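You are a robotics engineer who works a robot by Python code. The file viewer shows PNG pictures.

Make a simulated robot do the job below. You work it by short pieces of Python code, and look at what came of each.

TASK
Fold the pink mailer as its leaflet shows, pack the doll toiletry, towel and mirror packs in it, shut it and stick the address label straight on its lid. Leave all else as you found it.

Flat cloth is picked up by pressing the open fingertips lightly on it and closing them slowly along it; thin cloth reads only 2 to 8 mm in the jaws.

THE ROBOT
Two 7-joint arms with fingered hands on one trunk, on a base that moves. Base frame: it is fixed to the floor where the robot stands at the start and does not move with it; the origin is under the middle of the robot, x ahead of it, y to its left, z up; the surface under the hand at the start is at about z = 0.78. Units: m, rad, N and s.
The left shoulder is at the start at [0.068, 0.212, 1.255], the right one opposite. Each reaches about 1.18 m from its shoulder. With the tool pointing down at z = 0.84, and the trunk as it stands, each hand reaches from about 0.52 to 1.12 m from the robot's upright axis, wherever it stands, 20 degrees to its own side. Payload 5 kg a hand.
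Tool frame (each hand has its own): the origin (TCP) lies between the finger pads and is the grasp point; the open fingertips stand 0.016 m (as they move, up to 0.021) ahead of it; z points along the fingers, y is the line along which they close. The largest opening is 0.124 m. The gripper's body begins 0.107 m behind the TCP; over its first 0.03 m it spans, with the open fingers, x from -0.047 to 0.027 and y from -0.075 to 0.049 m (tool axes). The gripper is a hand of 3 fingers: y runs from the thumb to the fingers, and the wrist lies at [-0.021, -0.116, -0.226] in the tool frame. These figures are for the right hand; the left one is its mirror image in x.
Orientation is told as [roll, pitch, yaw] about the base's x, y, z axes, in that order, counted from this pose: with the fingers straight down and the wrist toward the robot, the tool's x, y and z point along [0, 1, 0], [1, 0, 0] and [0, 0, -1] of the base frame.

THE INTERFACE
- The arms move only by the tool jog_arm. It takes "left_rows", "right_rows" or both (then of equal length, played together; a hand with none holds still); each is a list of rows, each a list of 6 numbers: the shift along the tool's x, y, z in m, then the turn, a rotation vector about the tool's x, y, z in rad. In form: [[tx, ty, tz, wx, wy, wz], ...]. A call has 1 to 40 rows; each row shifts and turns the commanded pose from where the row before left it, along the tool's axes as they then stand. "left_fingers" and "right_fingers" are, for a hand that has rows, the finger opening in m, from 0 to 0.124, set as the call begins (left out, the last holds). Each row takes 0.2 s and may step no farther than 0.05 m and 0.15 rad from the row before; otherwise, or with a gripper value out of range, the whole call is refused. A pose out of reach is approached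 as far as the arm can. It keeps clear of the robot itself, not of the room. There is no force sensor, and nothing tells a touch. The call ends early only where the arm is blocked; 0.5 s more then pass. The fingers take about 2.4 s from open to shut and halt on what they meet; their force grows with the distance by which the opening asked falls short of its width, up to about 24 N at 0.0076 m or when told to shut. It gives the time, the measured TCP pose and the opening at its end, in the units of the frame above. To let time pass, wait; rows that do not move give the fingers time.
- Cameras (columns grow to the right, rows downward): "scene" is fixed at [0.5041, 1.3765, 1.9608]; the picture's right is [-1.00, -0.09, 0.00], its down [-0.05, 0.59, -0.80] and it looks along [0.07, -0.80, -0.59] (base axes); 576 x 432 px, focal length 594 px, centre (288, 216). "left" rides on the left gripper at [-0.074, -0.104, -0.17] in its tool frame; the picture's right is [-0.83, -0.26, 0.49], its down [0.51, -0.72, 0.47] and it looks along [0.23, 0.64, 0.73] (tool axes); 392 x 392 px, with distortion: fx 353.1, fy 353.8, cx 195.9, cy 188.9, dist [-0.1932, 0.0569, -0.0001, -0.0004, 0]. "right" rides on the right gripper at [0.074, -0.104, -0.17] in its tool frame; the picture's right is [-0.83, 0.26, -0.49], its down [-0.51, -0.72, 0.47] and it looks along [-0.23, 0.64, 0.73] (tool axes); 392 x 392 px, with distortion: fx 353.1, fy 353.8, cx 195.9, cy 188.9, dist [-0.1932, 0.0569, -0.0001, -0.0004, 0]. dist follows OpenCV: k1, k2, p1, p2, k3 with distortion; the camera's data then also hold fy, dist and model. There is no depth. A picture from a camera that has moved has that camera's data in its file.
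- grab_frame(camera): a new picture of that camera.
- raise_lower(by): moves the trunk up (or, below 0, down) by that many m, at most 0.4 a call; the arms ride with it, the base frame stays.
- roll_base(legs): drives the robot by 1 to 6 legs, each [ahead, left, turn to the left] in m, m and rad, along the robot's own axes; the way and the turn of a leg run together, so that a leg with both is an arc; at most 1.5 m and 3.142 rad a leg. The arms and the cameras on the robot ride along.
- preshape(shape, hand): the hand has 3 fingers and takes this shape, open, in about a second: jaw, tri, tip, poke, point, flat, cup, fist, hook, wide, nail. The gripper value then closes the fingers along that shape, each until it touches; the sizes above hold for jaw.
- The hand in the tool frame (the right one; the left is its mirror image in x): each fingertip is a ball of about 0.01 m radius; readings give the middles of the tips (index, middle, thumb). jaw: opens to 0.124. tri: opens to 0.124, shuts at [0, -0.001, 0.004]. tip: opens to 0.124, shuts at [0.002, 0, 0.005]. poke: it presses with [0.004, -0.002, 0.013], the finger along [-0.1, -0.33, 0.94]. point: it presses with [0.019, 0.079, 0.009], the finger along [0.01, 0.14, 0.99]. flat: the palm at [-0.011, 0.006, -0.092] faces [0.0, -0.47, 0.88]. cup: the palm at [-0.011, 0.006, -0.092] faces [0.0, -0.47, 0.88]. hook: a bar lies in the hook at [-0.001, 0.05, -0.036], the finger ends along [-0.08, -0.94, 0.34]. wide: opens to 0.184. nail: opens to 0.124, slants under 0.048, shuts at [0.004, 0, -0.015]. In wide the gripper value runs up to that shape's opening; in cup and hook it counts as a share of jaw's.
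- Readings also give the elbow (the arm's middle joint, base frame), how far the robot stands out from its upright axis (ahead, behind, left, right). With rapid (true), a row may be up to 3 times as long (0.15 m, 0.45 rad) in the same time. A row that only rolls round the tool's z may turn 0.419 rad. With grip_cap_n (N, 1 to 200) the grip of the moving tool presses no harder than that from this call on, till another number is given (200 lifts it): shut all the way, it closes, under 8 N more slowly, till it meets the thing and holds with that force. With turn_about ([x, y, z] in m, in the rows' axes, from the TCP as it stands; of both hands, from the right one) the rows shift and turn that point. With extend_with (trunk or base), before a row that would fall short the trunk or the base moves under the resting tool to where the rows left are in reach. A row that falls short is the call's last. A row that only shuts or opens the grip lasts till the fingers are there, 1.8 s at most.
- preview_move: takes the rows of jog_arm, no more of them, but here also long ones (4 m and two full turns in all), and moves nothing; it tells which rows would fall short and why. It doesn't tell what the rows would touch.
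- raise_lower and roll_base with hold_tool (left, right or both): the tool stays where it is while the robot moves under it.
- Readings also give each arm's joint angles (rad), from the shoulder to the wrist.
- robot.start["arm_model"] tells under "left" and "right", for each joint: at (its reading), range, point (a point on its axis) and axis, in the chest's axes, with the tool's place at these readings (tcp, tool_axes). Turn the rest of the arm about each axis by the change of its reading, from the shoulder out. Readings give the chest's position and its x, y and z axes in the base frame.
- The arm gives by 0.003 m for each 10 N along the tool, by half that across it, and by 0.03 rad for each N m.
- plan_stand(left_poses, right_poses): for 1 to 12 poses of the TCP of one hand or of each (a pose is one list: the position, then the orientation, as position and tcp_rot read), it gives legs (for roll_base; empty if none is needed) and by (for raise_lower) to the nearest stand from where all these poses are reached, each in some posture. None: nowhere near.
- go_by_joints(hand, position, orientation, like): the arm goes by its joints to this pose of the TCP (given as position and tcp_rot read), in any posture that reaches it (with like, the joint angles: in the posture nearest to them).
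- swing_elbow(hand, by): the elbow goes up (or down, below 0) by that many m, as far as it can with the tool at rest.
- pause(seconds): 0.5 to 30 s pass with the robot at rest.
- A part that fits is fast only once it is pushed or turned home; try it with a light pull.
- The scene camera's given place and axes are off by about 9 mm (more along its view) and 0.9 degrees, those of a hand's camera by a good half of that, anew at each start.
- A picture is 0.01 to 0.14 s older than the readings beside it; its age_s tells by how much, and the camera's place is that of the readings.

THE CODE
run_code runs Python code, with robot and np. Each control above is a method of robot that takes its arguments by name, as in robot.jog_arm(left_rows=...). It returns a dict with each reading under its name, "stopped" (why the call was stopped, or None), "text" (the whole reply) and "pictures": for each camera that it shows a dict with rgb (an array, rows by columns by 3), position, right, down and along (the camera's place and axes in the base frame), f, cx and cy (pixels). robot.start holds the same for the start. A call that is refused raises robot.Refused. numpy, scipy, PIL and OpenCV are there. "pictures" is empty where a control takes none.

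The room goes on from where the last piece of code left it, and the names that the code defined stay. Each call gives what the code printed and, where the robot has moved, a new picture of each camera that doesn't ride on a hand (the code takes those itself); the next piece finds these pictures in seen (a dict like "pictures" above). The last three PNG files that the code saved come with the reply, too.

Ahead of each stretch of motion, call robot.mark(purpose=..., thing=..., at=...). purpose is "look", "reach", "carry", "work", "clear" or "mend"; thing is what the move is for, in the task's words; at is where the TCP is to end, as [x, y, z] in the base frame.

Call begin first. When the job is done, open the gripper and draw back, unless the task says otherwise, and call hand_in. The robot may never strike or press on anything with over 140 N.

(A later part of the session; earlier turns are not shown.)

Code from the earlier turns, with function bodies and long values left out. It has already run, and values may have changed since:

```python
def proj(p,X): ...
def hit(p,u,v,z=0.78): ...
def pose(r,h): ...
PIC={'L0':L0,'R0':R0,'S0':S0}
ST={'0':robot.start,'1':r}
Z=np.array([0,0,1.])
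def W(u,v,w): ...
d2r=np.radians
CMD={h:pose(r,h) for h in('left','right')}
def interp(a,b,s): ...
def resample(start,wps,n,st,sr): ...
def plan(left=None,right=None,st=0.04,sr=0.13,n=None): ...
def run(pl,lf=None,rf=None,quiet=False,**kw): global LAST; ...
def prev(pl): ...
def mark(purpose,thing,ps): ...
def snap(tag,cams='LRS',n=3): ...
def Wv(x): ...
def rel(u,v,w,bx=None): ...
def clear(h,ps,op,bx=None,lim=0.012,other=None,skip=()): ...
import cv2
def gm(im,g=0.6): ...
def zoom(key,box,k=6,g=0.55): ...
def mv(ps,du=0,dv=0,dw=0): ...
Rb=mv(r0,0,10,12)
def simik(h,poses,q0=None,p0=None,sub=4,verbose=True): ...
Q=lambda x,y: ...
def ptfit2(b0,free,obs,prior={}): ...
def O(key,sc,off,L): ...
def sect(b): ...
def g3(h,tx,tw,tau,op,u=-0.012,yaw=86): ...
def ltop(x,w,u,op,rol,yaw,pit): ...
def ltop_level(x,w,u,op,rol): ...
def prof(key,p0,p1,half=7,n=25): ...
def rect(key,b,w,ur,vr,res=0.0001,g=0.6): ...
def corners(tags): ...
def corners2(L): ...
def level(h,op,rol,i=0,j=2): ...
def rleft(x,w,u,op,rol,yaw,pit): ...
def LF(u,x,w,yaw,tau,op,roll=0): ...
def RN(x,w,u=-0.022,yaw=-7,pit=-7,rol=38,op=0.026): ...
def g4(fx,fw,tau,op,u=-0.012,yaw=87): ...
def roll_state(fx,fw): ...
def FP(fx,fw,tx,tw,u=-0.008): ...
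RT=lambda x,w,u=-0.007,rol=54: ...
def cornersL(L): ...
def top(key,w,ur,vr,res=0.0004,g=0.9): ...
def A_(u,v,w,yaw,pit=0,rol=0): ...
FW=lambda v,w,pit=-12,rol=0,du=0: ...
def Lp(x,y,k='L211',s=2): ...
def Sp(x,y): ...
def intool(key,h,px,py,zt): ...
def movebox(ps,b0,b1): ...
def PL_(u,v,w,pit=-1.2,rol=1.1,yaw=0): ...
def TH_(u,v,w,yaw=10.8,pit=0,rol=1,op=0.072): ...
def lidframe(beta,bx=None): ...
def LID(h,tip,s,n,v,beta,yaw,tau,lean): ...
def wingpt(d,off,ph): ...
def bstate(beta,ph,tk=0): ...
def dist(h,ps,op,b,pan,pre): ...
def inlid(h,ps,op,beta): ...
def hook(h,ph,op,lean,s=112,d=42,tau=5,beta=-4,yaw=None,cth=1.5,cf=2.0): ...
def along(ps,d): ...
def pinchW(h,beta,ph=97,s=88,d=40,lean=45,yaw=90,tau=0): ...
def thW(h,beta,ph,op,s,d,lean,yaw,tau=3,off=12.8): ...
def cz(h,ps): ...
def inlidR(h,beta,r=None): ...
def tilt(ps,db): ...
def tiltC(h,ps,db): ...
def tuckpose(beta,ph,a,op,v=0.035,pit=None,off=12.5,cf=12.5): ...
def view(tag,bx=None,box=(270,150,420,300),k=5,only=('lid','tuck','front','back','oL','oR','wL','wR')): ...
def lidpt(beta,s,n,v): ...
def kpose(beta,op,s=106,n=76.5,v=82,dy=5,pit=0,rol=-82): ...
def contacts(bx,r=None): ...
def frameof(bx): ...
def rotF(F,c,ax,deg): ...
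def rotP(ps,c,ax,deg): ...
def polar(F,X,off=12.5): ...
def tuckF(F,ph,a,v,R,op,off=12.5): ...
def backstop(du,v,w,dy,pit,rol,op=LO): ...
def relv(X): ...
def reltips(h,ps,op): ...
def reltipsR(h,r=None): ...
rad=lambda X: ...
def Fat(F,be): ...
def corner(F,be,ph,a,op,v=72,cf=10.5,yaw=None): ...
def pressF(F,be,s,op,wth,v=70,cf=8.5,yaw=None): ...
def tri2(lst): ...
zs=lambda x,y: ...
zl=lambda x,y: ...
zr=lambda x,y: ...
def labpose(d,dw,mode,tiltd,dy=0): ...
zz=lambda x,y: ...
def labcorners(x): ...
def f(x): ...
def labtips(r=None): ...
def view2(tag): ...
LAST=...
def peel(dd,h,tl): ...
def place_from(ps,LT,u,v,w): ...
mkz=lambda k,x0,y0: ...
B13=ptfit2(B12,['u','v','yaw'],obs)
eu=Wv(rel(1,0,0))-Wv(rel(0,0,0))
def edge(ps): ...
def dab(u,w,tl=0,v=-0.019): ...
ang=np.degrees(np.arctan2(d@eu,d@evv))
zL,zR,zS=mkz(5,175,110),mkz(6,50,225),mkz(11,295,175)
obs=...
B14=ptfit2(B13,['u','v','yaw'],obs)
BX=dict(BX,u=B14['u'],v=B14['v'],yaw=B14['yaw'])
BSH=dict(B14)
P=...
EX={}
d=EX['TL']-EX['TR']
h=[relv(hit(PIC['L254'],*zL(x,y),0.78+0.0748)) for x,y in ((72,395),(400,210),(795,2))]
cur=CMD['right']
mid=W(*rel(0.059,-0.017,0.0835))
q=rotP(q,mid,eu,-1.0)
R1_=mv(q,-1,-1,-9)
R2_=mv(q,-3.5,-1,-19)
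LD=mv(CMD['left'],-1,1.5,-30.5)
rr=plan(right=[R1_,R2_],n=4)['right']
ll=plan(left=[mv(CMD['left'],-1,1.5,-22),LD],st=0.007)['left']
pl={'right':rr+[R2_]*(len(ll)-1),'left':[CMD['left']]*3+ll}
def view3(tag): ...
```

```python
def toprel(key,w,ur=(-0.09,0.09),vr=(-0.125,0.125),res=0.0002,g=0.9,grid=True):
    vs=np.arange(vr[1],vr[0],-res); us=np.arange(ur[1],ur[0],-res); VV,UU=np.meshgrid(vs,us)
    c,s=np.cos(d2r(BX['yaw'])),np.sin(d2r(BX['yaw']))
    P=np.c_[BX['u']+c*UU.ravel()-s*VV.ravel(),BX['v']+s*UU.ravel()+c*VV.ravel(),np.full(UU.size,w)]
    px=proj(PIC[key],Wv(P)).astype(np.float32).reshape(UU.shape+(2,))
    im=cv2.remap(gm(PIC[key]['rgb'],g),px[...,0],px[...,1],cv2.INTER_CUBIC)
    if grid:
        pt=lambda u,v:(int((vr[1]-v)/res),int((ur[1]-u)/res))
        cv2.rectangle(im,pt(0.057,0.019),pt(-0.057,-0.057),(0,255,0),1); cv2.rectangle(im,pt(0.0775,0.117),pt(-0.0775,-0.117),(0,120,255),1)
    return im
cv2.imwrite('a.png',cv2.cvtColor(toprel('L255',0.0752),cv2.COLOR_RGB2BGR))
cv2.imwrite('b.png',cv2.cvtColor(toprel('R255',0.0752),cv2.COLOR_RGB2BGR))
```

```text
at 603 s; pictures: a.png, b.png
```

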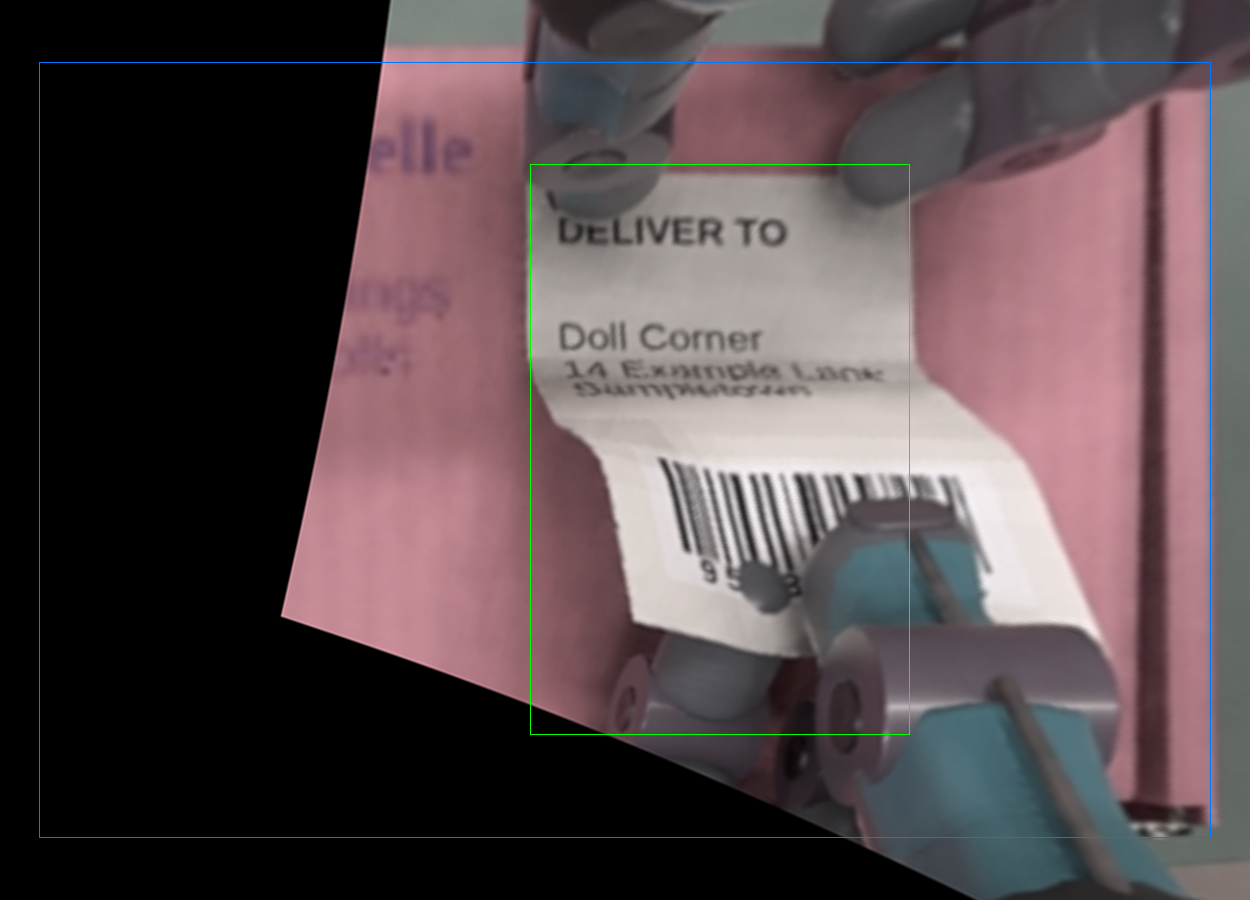

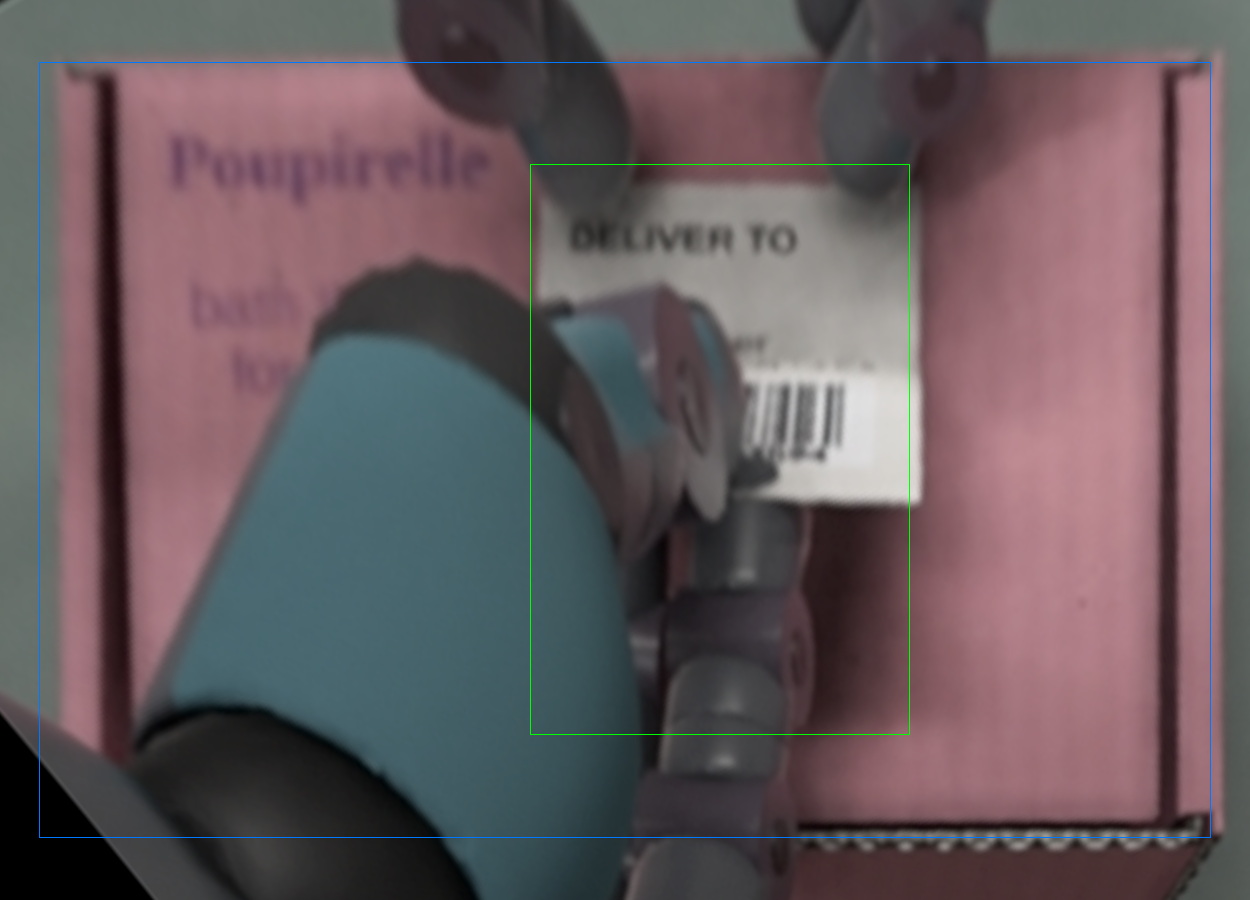

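```python
cur=CMD['right']; O1=mv(cur,0,0,3); O2=mv(cur,-22,2,3); O3=mv(cur,-55,6,12)
for ps in (O1,O2,O3): print(clear('right',ps,0.018,bx=BSH,lim=0.03))
LD2=mv(CMD['left'],0,0,-2)
rr=[mv(cur,0,0,1),mv(cur,0,0,2),O1,O1,O1]+resample(O1,[O2,O3],6,0.01,0.1)
pl={'right':rr,'left':[LD2]*len(rr)}
r=prev(pl)
mark('clear','let go of the address label',O3)
r=run(pl,rf=0.018); print(reltipsR('left'),reltipsR('right'))
snap('256'); view3('256')
```

```text
mid-front:8 mid-tuck:13 mid-lid:13
mid-front:11 midT-tuck:17 midT-lid:17
midT-front:30
every row is in reach
left fingertips at the last pose, as now bent (base frame): [[0.483, -0.162, 0.863], [0.507, -0.166, 0.865], [0.5, -0.11, 0.865]]
right fingertips at the last pose, as now bent (base frame): [[0.35, -0.092, 0.903], [0.362, -0.071, 0.9], [0.359, -0.084, 0.918]]
t 606.2 stopped None
right [-0.1835  0.0147  0.131 ] [181.1  69.4  17.4] err mm [0.8 2.1 0.3] deg 0.5 open 0.0187 elbow [-0.36 -0.26  0.56] q [-0.846, 2.485, 0.803, 2.267, 0.813, -1.309, -1.065]
   tips [[-0.1875, 0.0048, 0.1127], [-0.1811, 0.0287, 0.1104], [-0.1737, 0.0144, 0.149]]
left [-0.0335 -0.0059  0.0923] [-84.1  -0.6   6.3] err mm [-3.7 -2.1  4.4] deg 0.7 open 0.0358 elbow [-0.28  0.42  0.53] q [2.164, 0.035, -2.222, 1.225, -0.684, 0.442, 2.267]
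   tips [[-0.0393, -0.033, 0.0873], [-0.0147, -0.0312, 0.0894], [-0.0357, 0.0218, 0.0894]]
EXTRA ["left joints allow a turn about the tool's z of: [1.222, -0.349]", "right joints allow a turn about the tool's z of: [2.793, -0.698]"]
[[48.0, -46.0, 87.0], [73.0, -43.0, 89.0], [48.0, 9.0, 89.0]] [[-102.0, -19.0, 113.0], [-98.0, 5.0, 110.0], [-89.0, -9.0, 149.0]]
at 606 s; pictures: scene, b.png, a.png
```

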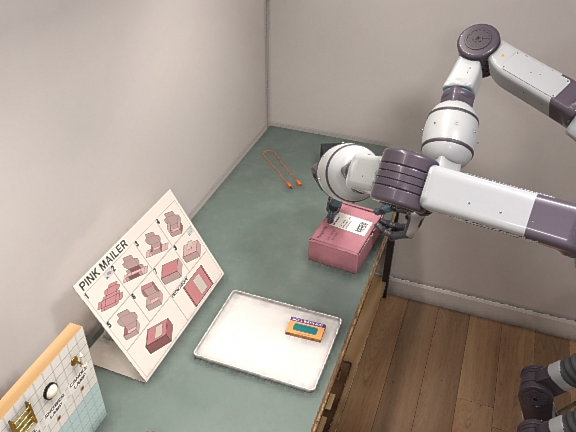

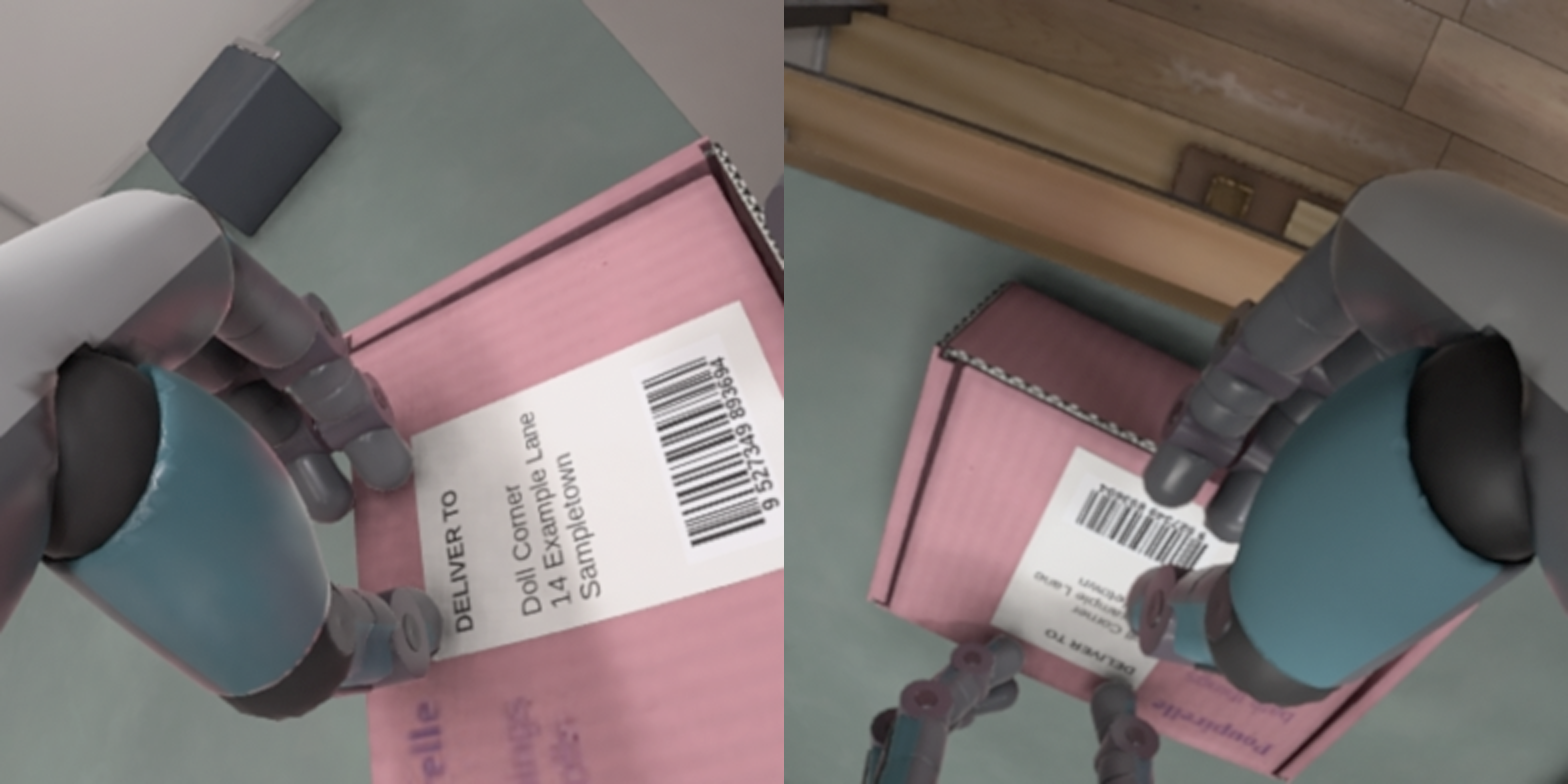

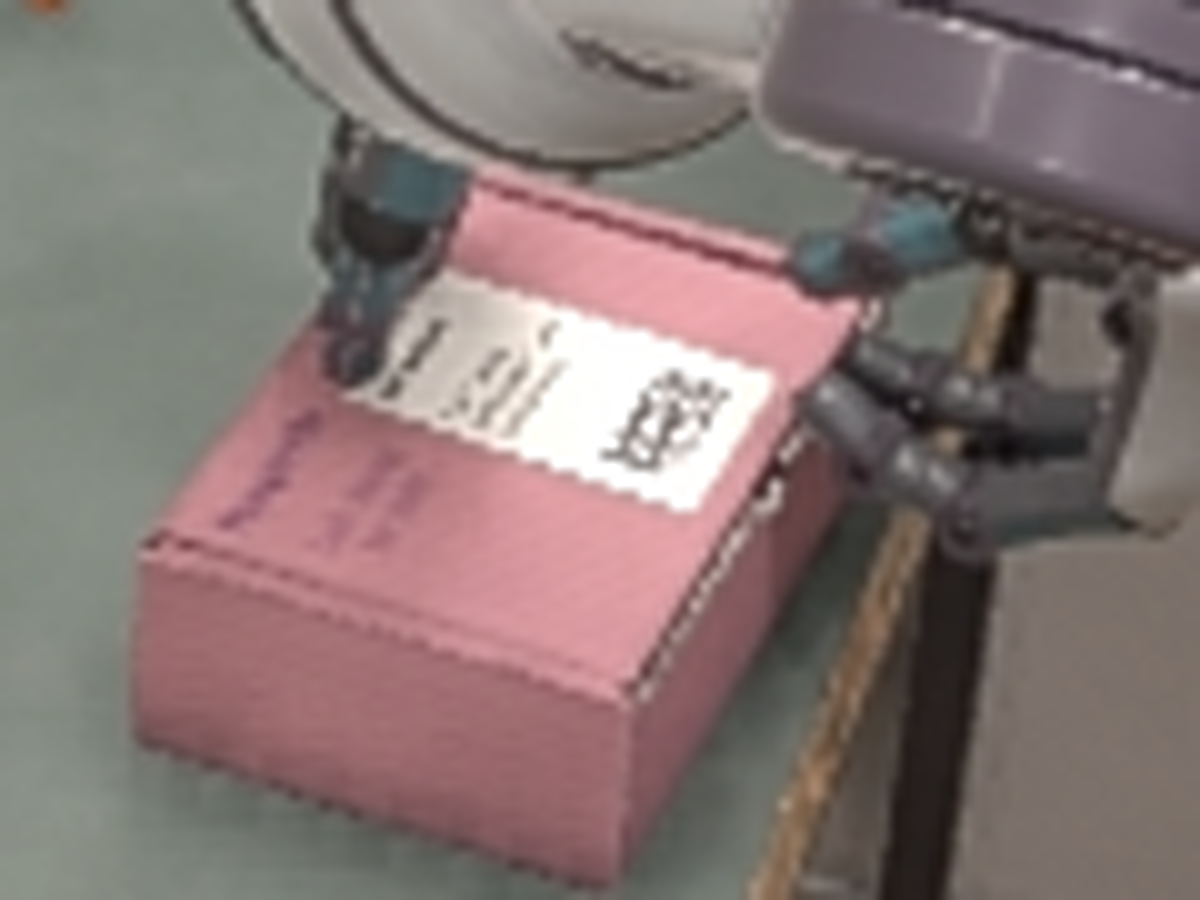

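```python
obs=O('R256',2,(784,0),[('oR',-0.0775,-0.1885,-0.001,935,346),('oR',-0.0775,-0.116,-0.001,1010,281),('oR',0.0775,-0.1885,-0.001,866,600),('oL',0.0775,0.1885,-0.001,1298,789)])
obs+=O('S256',10,(0,0,295,185),[('oL',-0.0775,0.1885,-0.001,632,703),('oL',0.0775,0.1885,-0.001,137,560),('oL',0.0775,0.116,-0.001,133,742),('oL',-0.0775,0.116,-0.001,618,885)])
obs+=O('L256',2,(0,0),[('oR',-0.0775,-0.1885,-0.001,705,136)])
B15=ptfit2(B14,['u','v','yaw'],obs)
BX=dict(BX,u=B15['u'],v=B15['v'],yaw=B15['yaw']); BSH=dict(B15)
cv2.imwrite('a.png',cv2.cvtColor(toprel('L256',0.0745),cv2.COLOR_RGB2BGR))
cv2.imwrite('b.png',cv2.cvtColor(toprel('R256',0.0745),cv2.COLOR_RGB2BGR))
print(reltipsR('left'))
```

```text
{'u': np.float64(-0.0883), 'v': np.float64(0.0149), 'yaw': np.float64(-5.9212)} [[0.4, 1.9], [-0.6, 0.2], [1.4, 0.8], [-4.4, -2.0], [0.4, 0.0], [0.9, -0.8], [0.5, -0.3], [-0.2, 0.7], [0.7, -0.8]]
[[54.0, -43.0, 87.0], [78.0, -38.0, 89.0], [52.0, 12.0, 89.0]]
at 606 s; pictures: a.png, b.png
```

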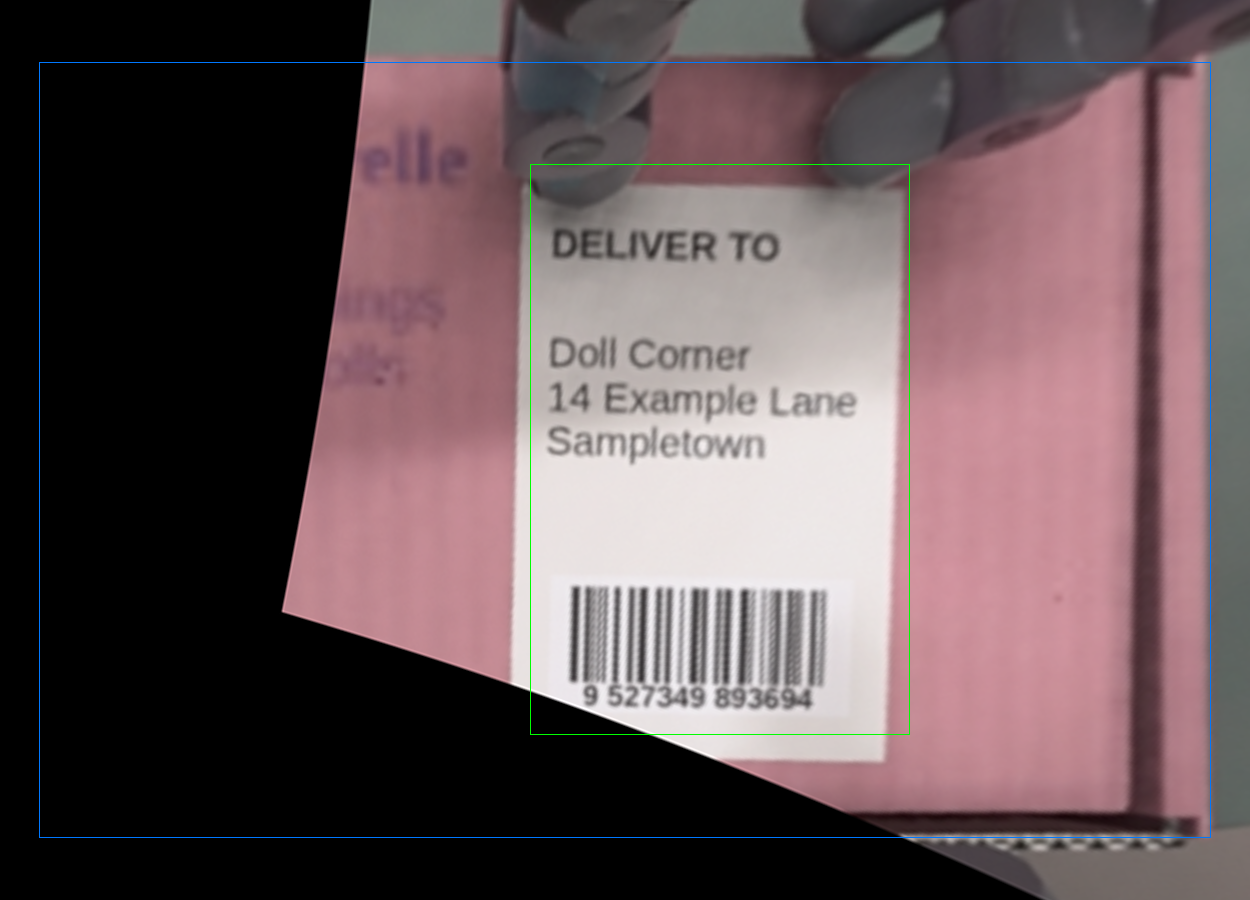

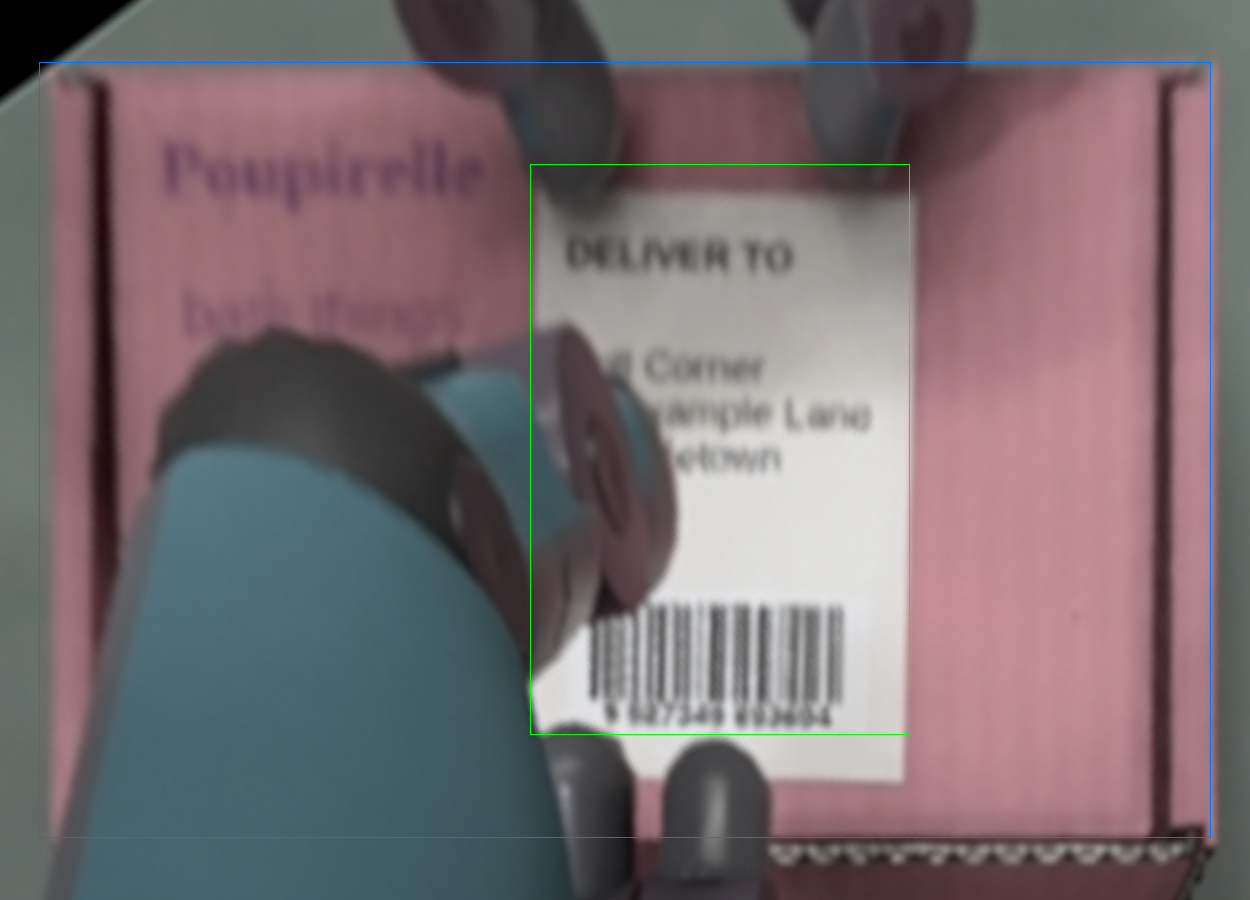

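```python
eu=Wv(rel(1,0,0))-Wv(rel(0,0,0)); evv=Wv(rel(0,1,0))-Wv(rel(0,0,0))
R0=Rb(BX['yaw']-90+ang,0,0)
def dabc(u,v,w): return mv(dab(u/1000,w/1000,0,v=v/1000),3.2,1,0)
DB=[(42,-18),(19,6),(-4,-18),(-27,6),(-51,-18)]
wc=lambda u:87.5-(77-u)*0.03
def dabrows(start,u,v,depth=6):
    up=(start[0]+Z*0.012,start[1]); over=dabc(u,v,wc(u)+8); dn=dabc(u,v,wc(u)-depth)
    return [up,interp(up,over,0.6),over,dabc(u,v,wc(u)-1),dn]
rows=dabrows(CMD['left'],*DB[0])
RB_=(W(-0.215,-0.13,0.19),CMD['right'][1])
rr=plan(right=[mv(CMD['right'],-15,-20,15),RB_],n=len(rows))['right']
pl={'left':rows,'right':rr}
print([round(np.linalg.norm(rr[i+1][0]-rr[i][0]),3) for i in range(len(rr)-1)])
r=prev(pl)
if 'every row' in r['text']:
    mark('work','press the address label down on the lid',dabc(-51,-18,84))
    r=run(pl,rf=0.06); print(reltipsR('left'),LAST['left_fingertips'])
    snap('257'); view3('257')
```

```text
[np.float64(0.032), np.float64(0.032), np.float64(0.032), np.float64(0.032)]
every row is in reach
left fingertips at the last pose, as now bent (base frame): [[0.471, -0.161, 0.861], [0.494, -0.166, 0.86], [0.49, -0.109, 0.862]]
right fingertips at the last pose, as now bent (base frame): [[0.28, -0.22, 0.95], [0.292, -0.199, 0.949], [0.297, -0.214, 0.986]]
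t 607.7 stopped None
left [-0.0442 -0.0088  0.0914] [-86.2   0.3   0.6] err mm [-3.6 -2.1  6.9] deg 0.8 open 0.0365 elbow [-0.28  0.42  0.51] q [2.128, 0.033, -2.162, 1.155, -0.639, 0.59, 2.218]
   tips [[-0.0515, -0.0356, 0.0869], [-0.0278, -0.0348, 0.0867], [-0.0448, 0.0208, 0.0895]]
right [-0.215  -0.1283  0.1869] [180.7  68.9  16.6] err mm [ 0.   1.7 -3.1] deg 0.3 open 0.0578 elbow [-0.51 -0.41  0.58] q [-0.562, 2.072, 0.618, 2.41, 0.792, -1.23, -1.379]
   tips [[-0.2263, -0.1373, 0.1501], [-0.2205, -0.1142, 0.1466], [-0.1975, -0.1292, 0.2238]]
EXTRA ["left joints allow a turn about the tool's z of: [0.873, -0.524]", "right joints allow a turn about the tool's z of: [3.316, -1.396]"]
[[42.0, -47.0, 87.0], [65.0, -43.0, 87.0], [43.0, 10.0, 89.0]] [[-0.0091, 0.0263, 0.0043], [0.0146, 0.027, 0.0047], [0.0013, -0.0296, 0.0021]]
at 608 s; pictures: scene, b.png, a.png
```

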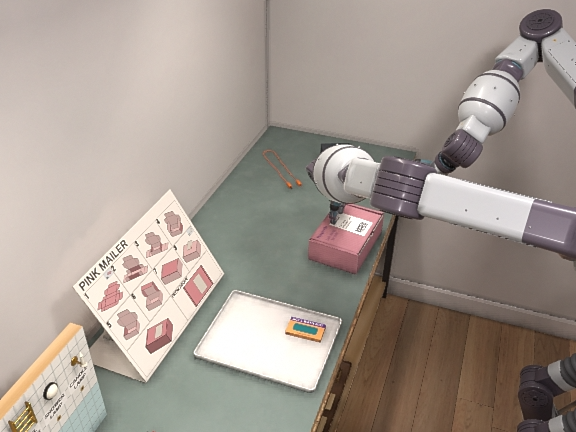

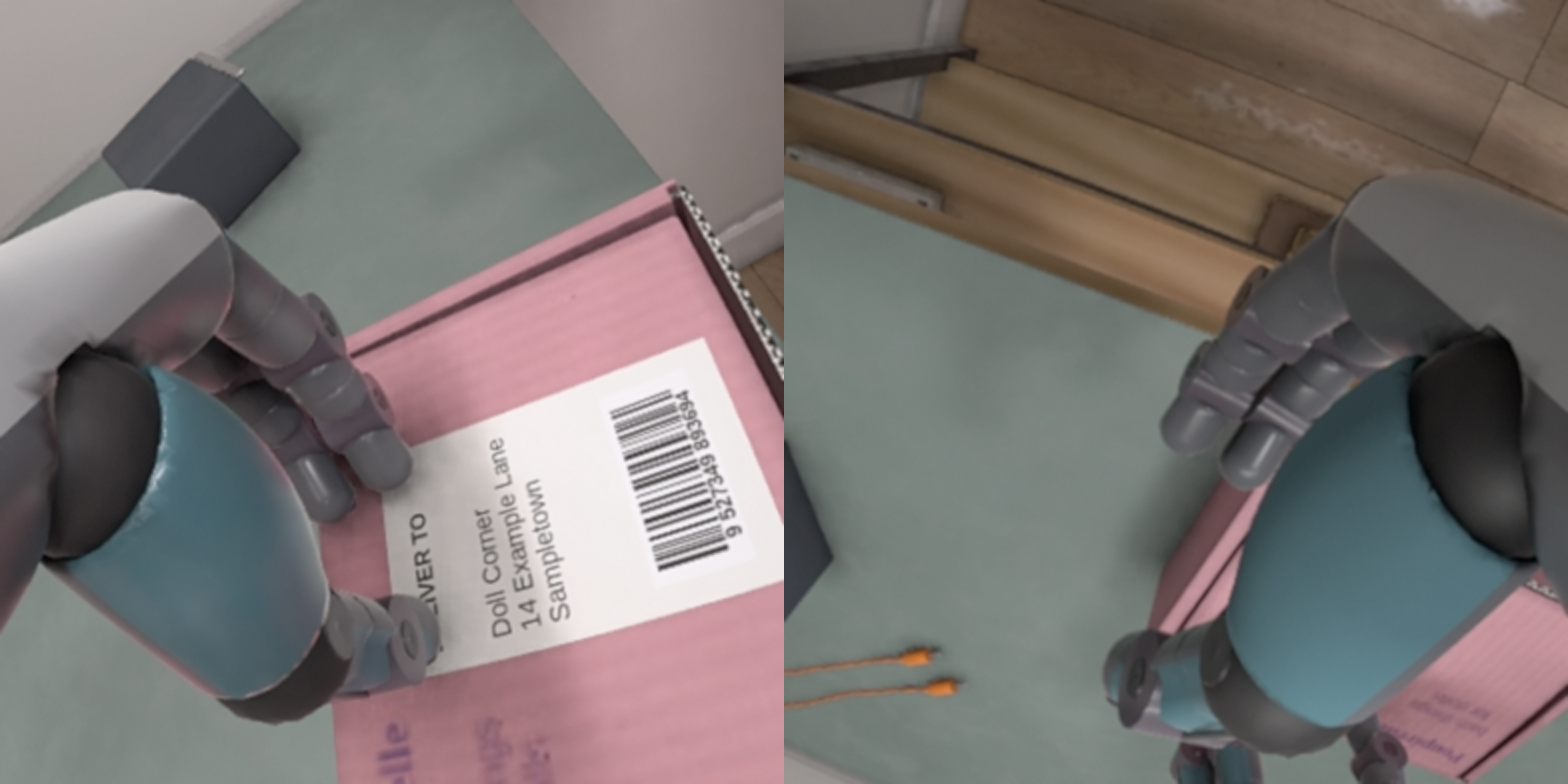

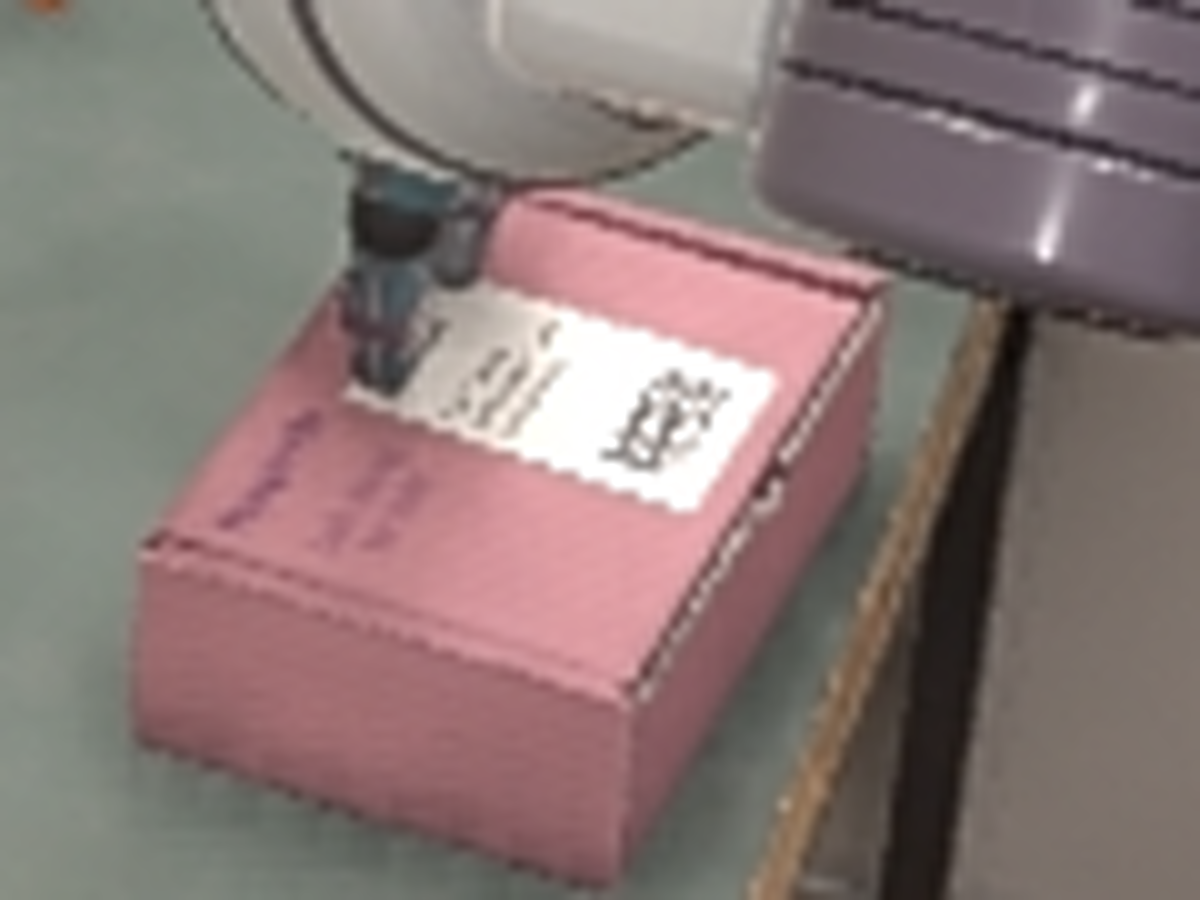

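```python
rows=[]; st_=CMD['left']
for u,v in DB[1:]:
    up=(st_[0]+Z*0.016,st_[1]); over=dabc(u,v,wc(u)+9); dn=dabc(u,v,wc(u)-5.5)
    rows+=[up,interp(up,over,0.85),over,dabc(u,v,wc(u)-1),dn,dn]; st_=dn
pl={'left':rows}; print(len(rows))
r=prev(pl)
if 'every row' in r['text']:
    r=run(pl); print(reltipsR('left'),LAST['left_fingertips'])
    snap('258'); view3('258')
```

```text
24
every row is in reach
left fingertips at the last pose, as now bent (base frame): [[0.384, -0.128, 0.858], [0.407, -0.133, 0.857], [0.404, -0.076, 0.859]]
t 613.1 stopped None
left [-0.1361 -0.0003  0.0887] [-86.1  -0.2   0.6] err mm [-3.  -3.1  6.5] deg 0.8 open 0.0349 elbow [-0.29  0.44  0.56] q [2.25, 0.08, -2.265, 1.491, -0.686, 0.363, 2.377]
   tips [[-0.1423, -0.0269, 0.0839], [-0.1192, -0.0264, 0.0837], [-0.1378, 0.0278, 0.085]]
EXTRA ["left joints allow a turn about the tool's z of: [5.934, -0.349]"]
[[-49.0, -47.0, 84.0], [-27.0, -44.0, 84.0], [-51.0, 8.0, 85.0]] [[-0.0081, 0.0261, 0.0048], [0.015, 0.0272, 0.0053], [0.0002, -0.0281, 0.0036]]
at 613 s; pictures: scene, b.png, a.png
```

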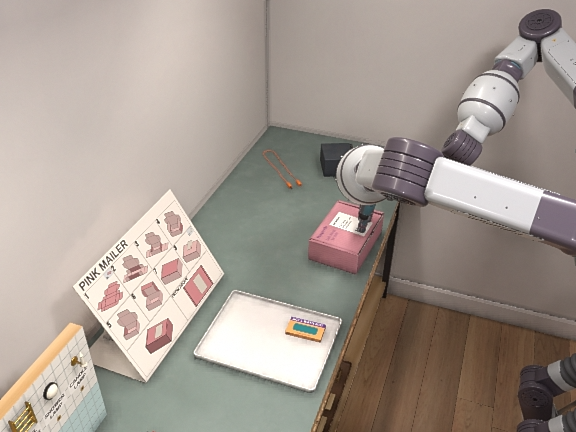

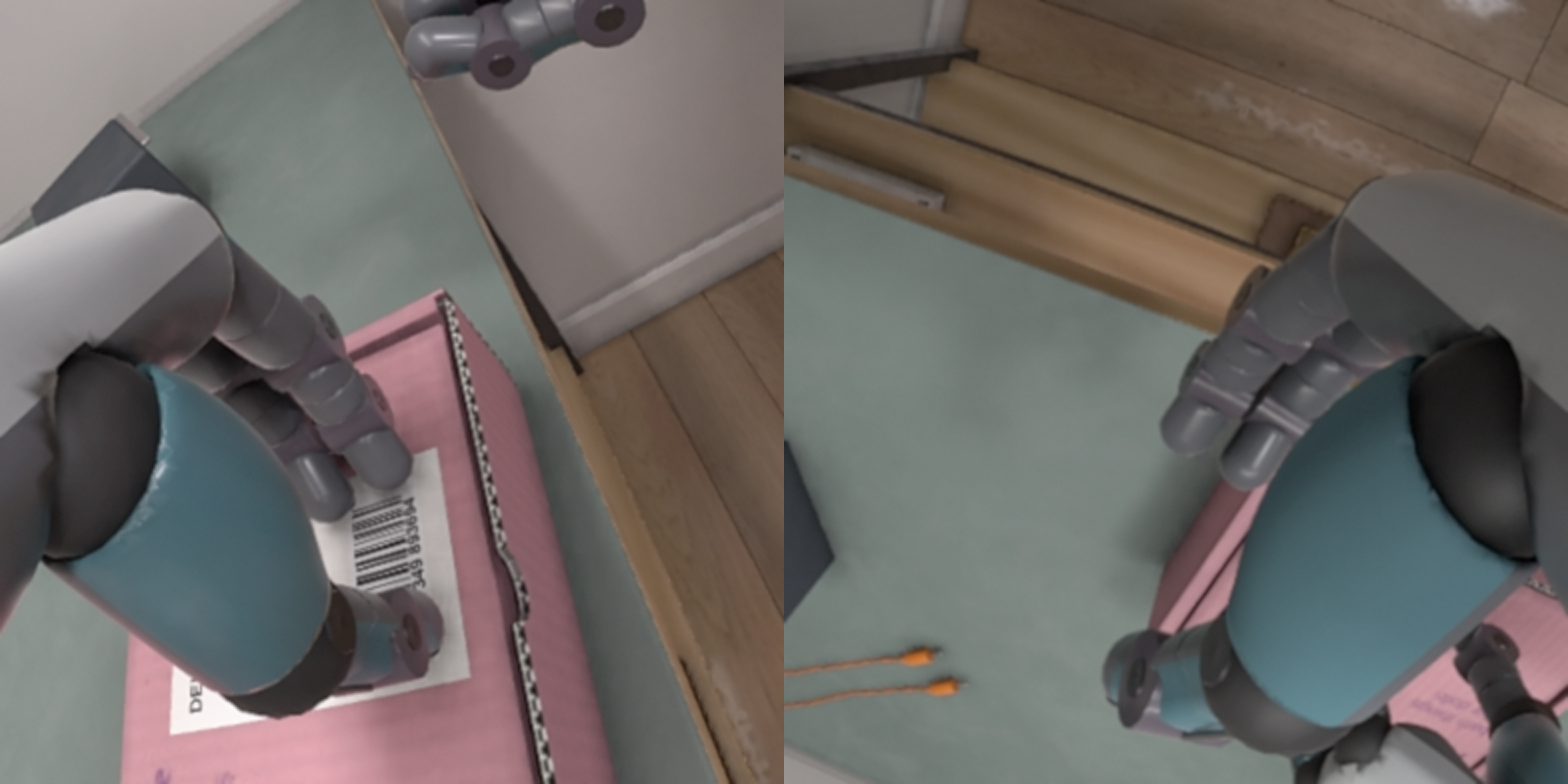

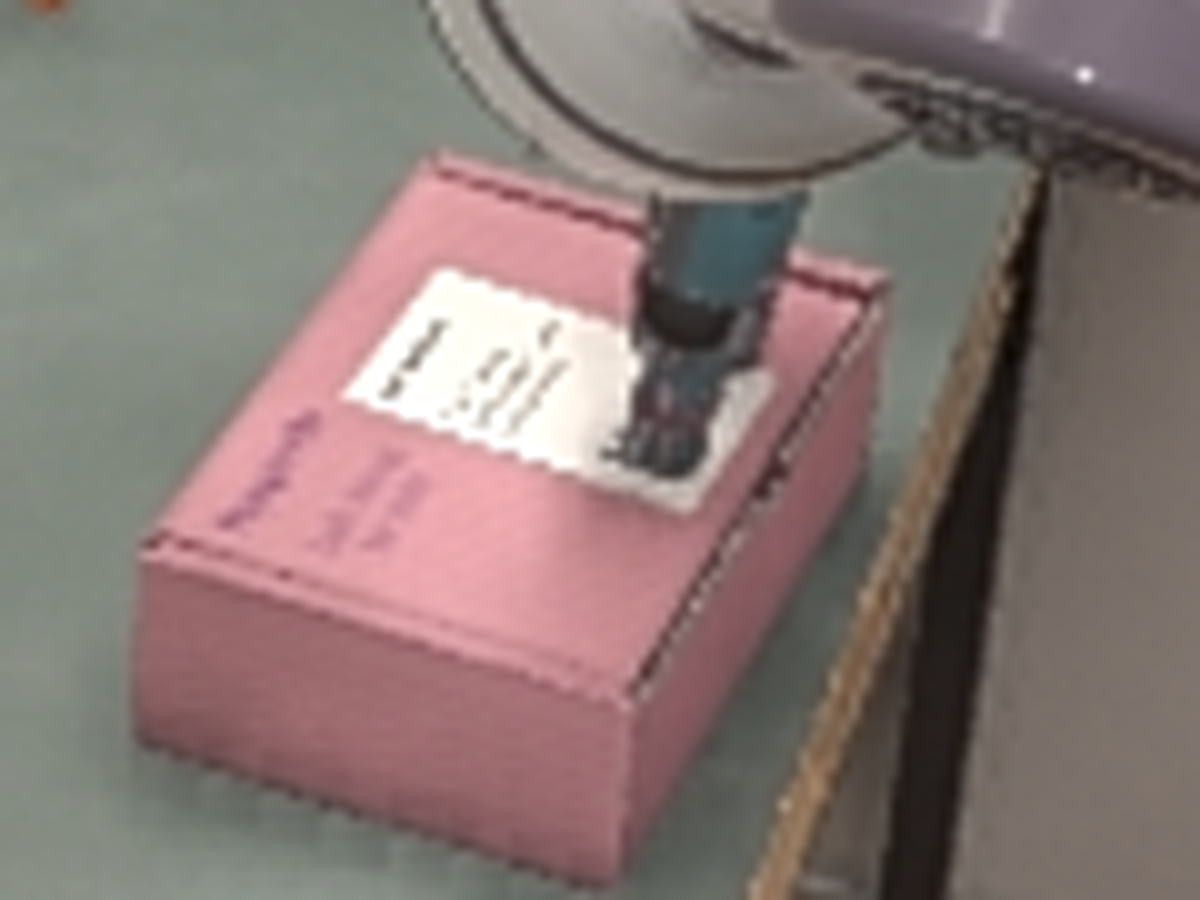

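```python
cur=CMD['left']
END=(W(-0.09,0.19,0.22),Rb(-70,-14,0))
pl=plan(left=[mv(cur,0,3,35),END],st=0.035,sr=0.12); print(len(pl['left']))
for ps in pl['left']: print(clear('left',ps,0.1,bx=BSH,lim=0.02,other=(CMD['right'],0.06)),end='|')
# where the box will show in the left camera
c=PIC['L258']; p0=pose(ST['258'],'left'); Q=END[1]@p0[1].T
c2=dict(c,position=END[0]+Q@(np.array(c['position'])-p0[0]),right=Q@np.array(c['right']),down=Q@np.array(c['down']),along=Q@np.array(c['along']))
print([proj(c2,W(*rel(a,b,0.075))).round(0).tolist() for a in(0.077,-0.077) for b in(0.117,-0.117)])
simik('left',[pl['left'][-1]],sub=12); r=prev(pl)
```

```text
8
||||||||[[207.0, 295.0], [242.0, 149.0], [351.0, 286.0], [345.0, 119.0]]
0 [-70. -14.   0.] [ 2.4   0.58 -2.22  1.77 -0.65  0.28  2.36] dq 0.5 elbow [-0.37  0.67  0.61] wrist [-0.13  0.35  0.42]
every row is in reach
left fingertips at the last pose, as now bent (base frame): [[0.48, 0.039, 1.002], [0.503, 0.04, 1.002], [0.483, 0.092, 0.991]]
at 613 s; pictures: scene
```

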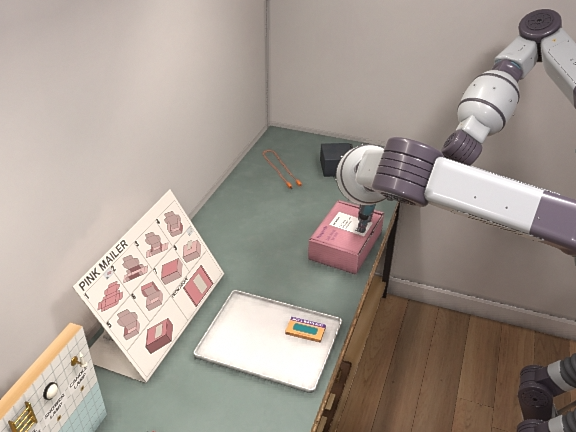

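```python
mark('clear','the address label on the mailer',END)
r=run(pl,lf=0.1)
print(r['stopped'] if isinstance(r,dict) else r)
snap('259'); view3('259')
```

```text
t 615.9 stopped None
left [-0.0939  0.1925  0.2201] [-70.  -14.    0.2] err mm [-3.9  2.5  0.1] deg 0.2 open 0.1 elbow [-0.37  0.67  0.61] q [2.398, 0.588, -2.222, 1.782, -0.677, 0.271, 2.372]
   tips [[-0.0818, 0.1339, 0.23], [-0.0588, 0.1435, 0.2296], [-0.1134, 0.2466, 0.202]]
EXTRA ["left joints allow a turn about the tool's z of: [6.109, -0.349]"]
None
at 616 s; pictures: scene, b.png, a.png
```

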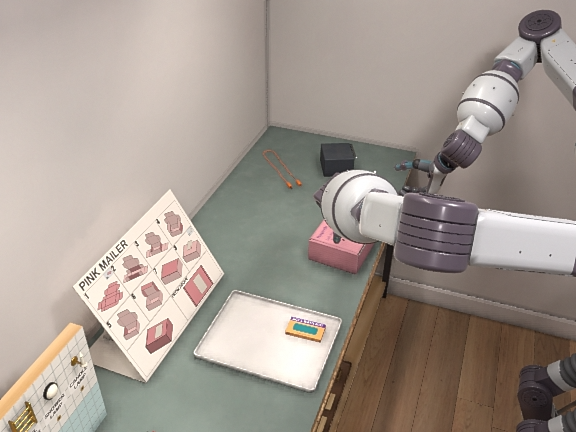

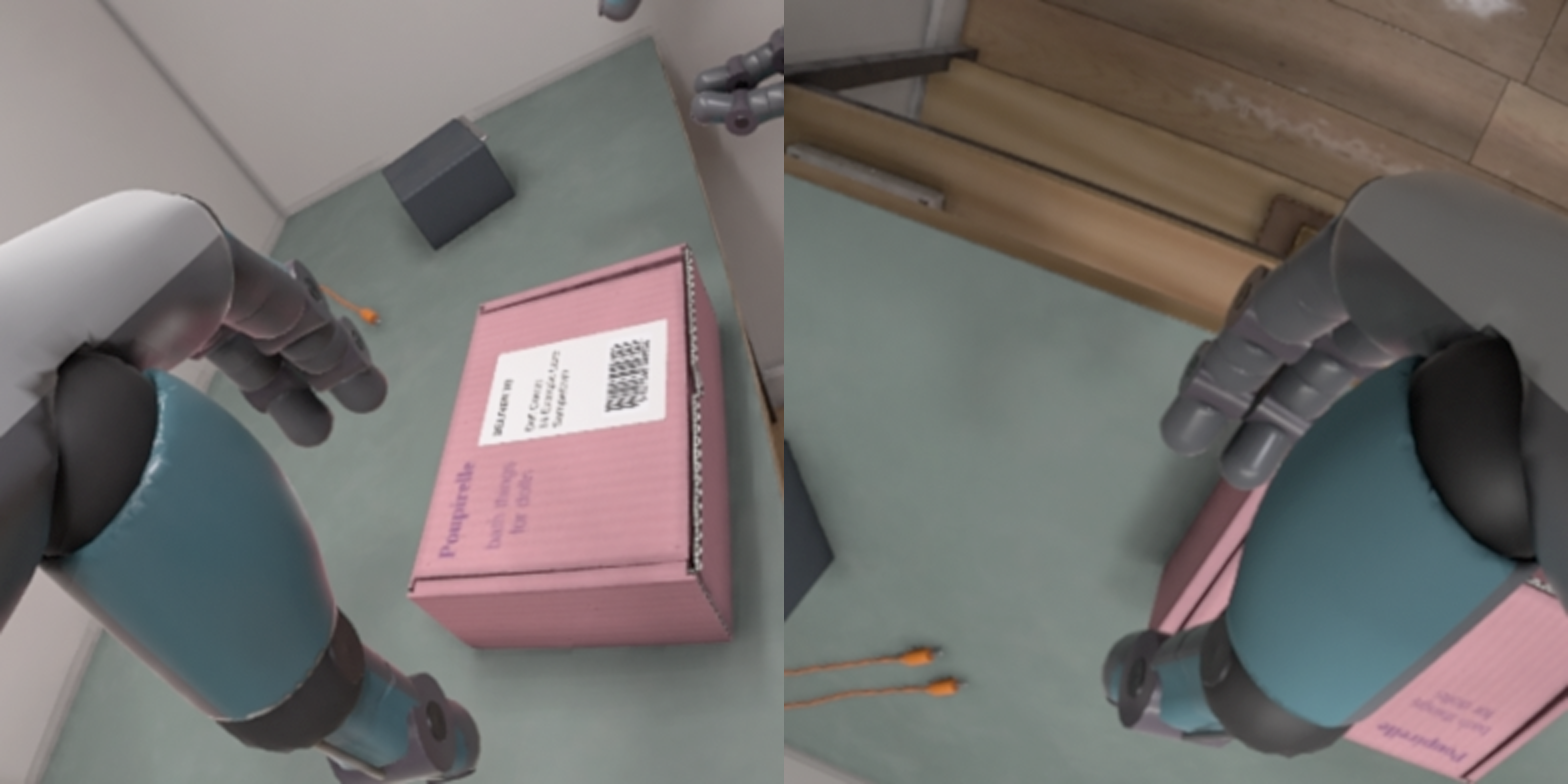

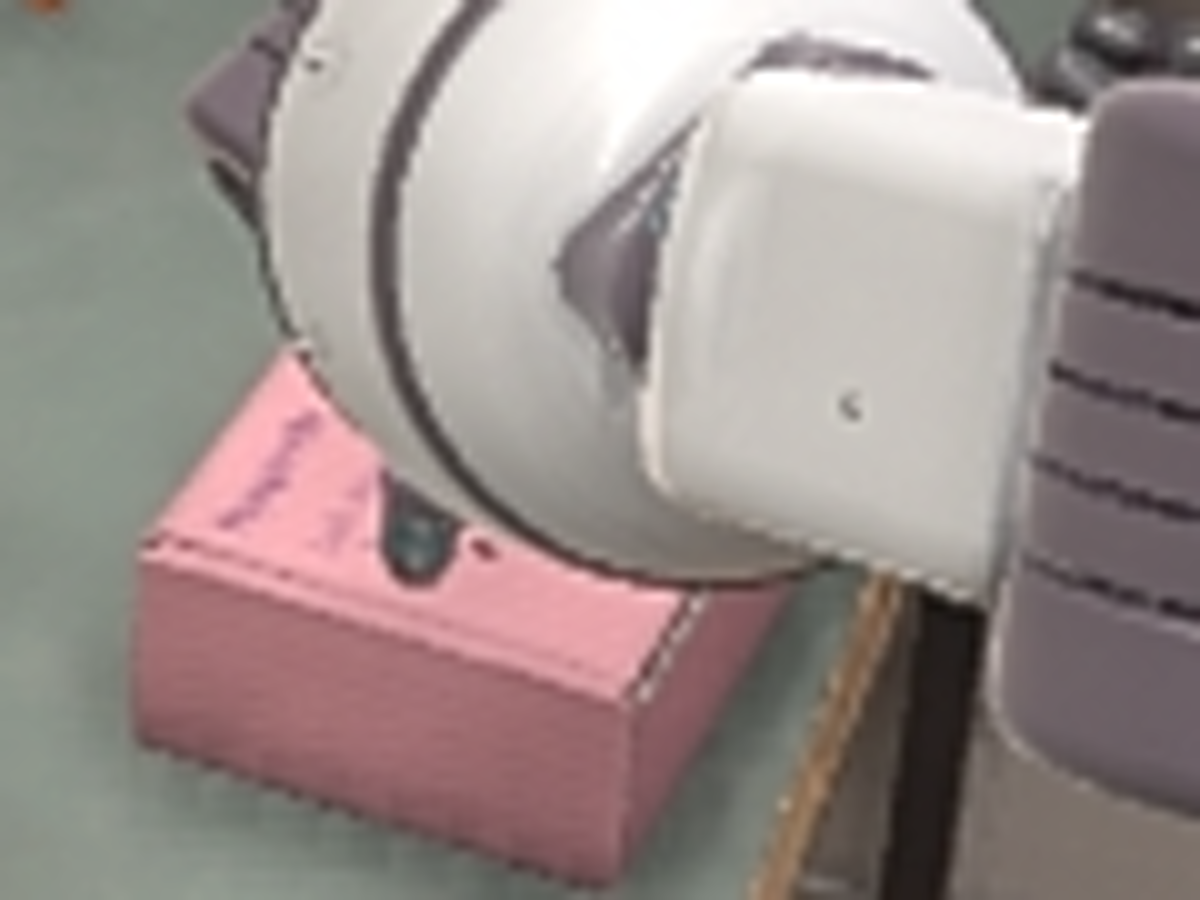

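```python
toprel('L259',0.0745)
print(LAST.keys() if isinstance(LAST,dict) else type(LAST))
```

```text
dict_keys(['stopped', 'text', 't', 'left_position', 'left_tcp_rot', 'left_opening', 'left_shape', 'left_fingertips', 'left_joint angles', 'left_elbow', 'right_position', 'right_tcp_rot', 'right_opening', 'right_shape', 'right_fingertips', 'right_joint angles', 'right_elbow', "left joints allow a turn about the tool's z of", 'trunk travel left (down, up)', 'robot x, y, heading', 'stands out', 'chest position', 'chest axes', 'pictures'])
at 616 s; pictures: none, as the robot has not moved
```

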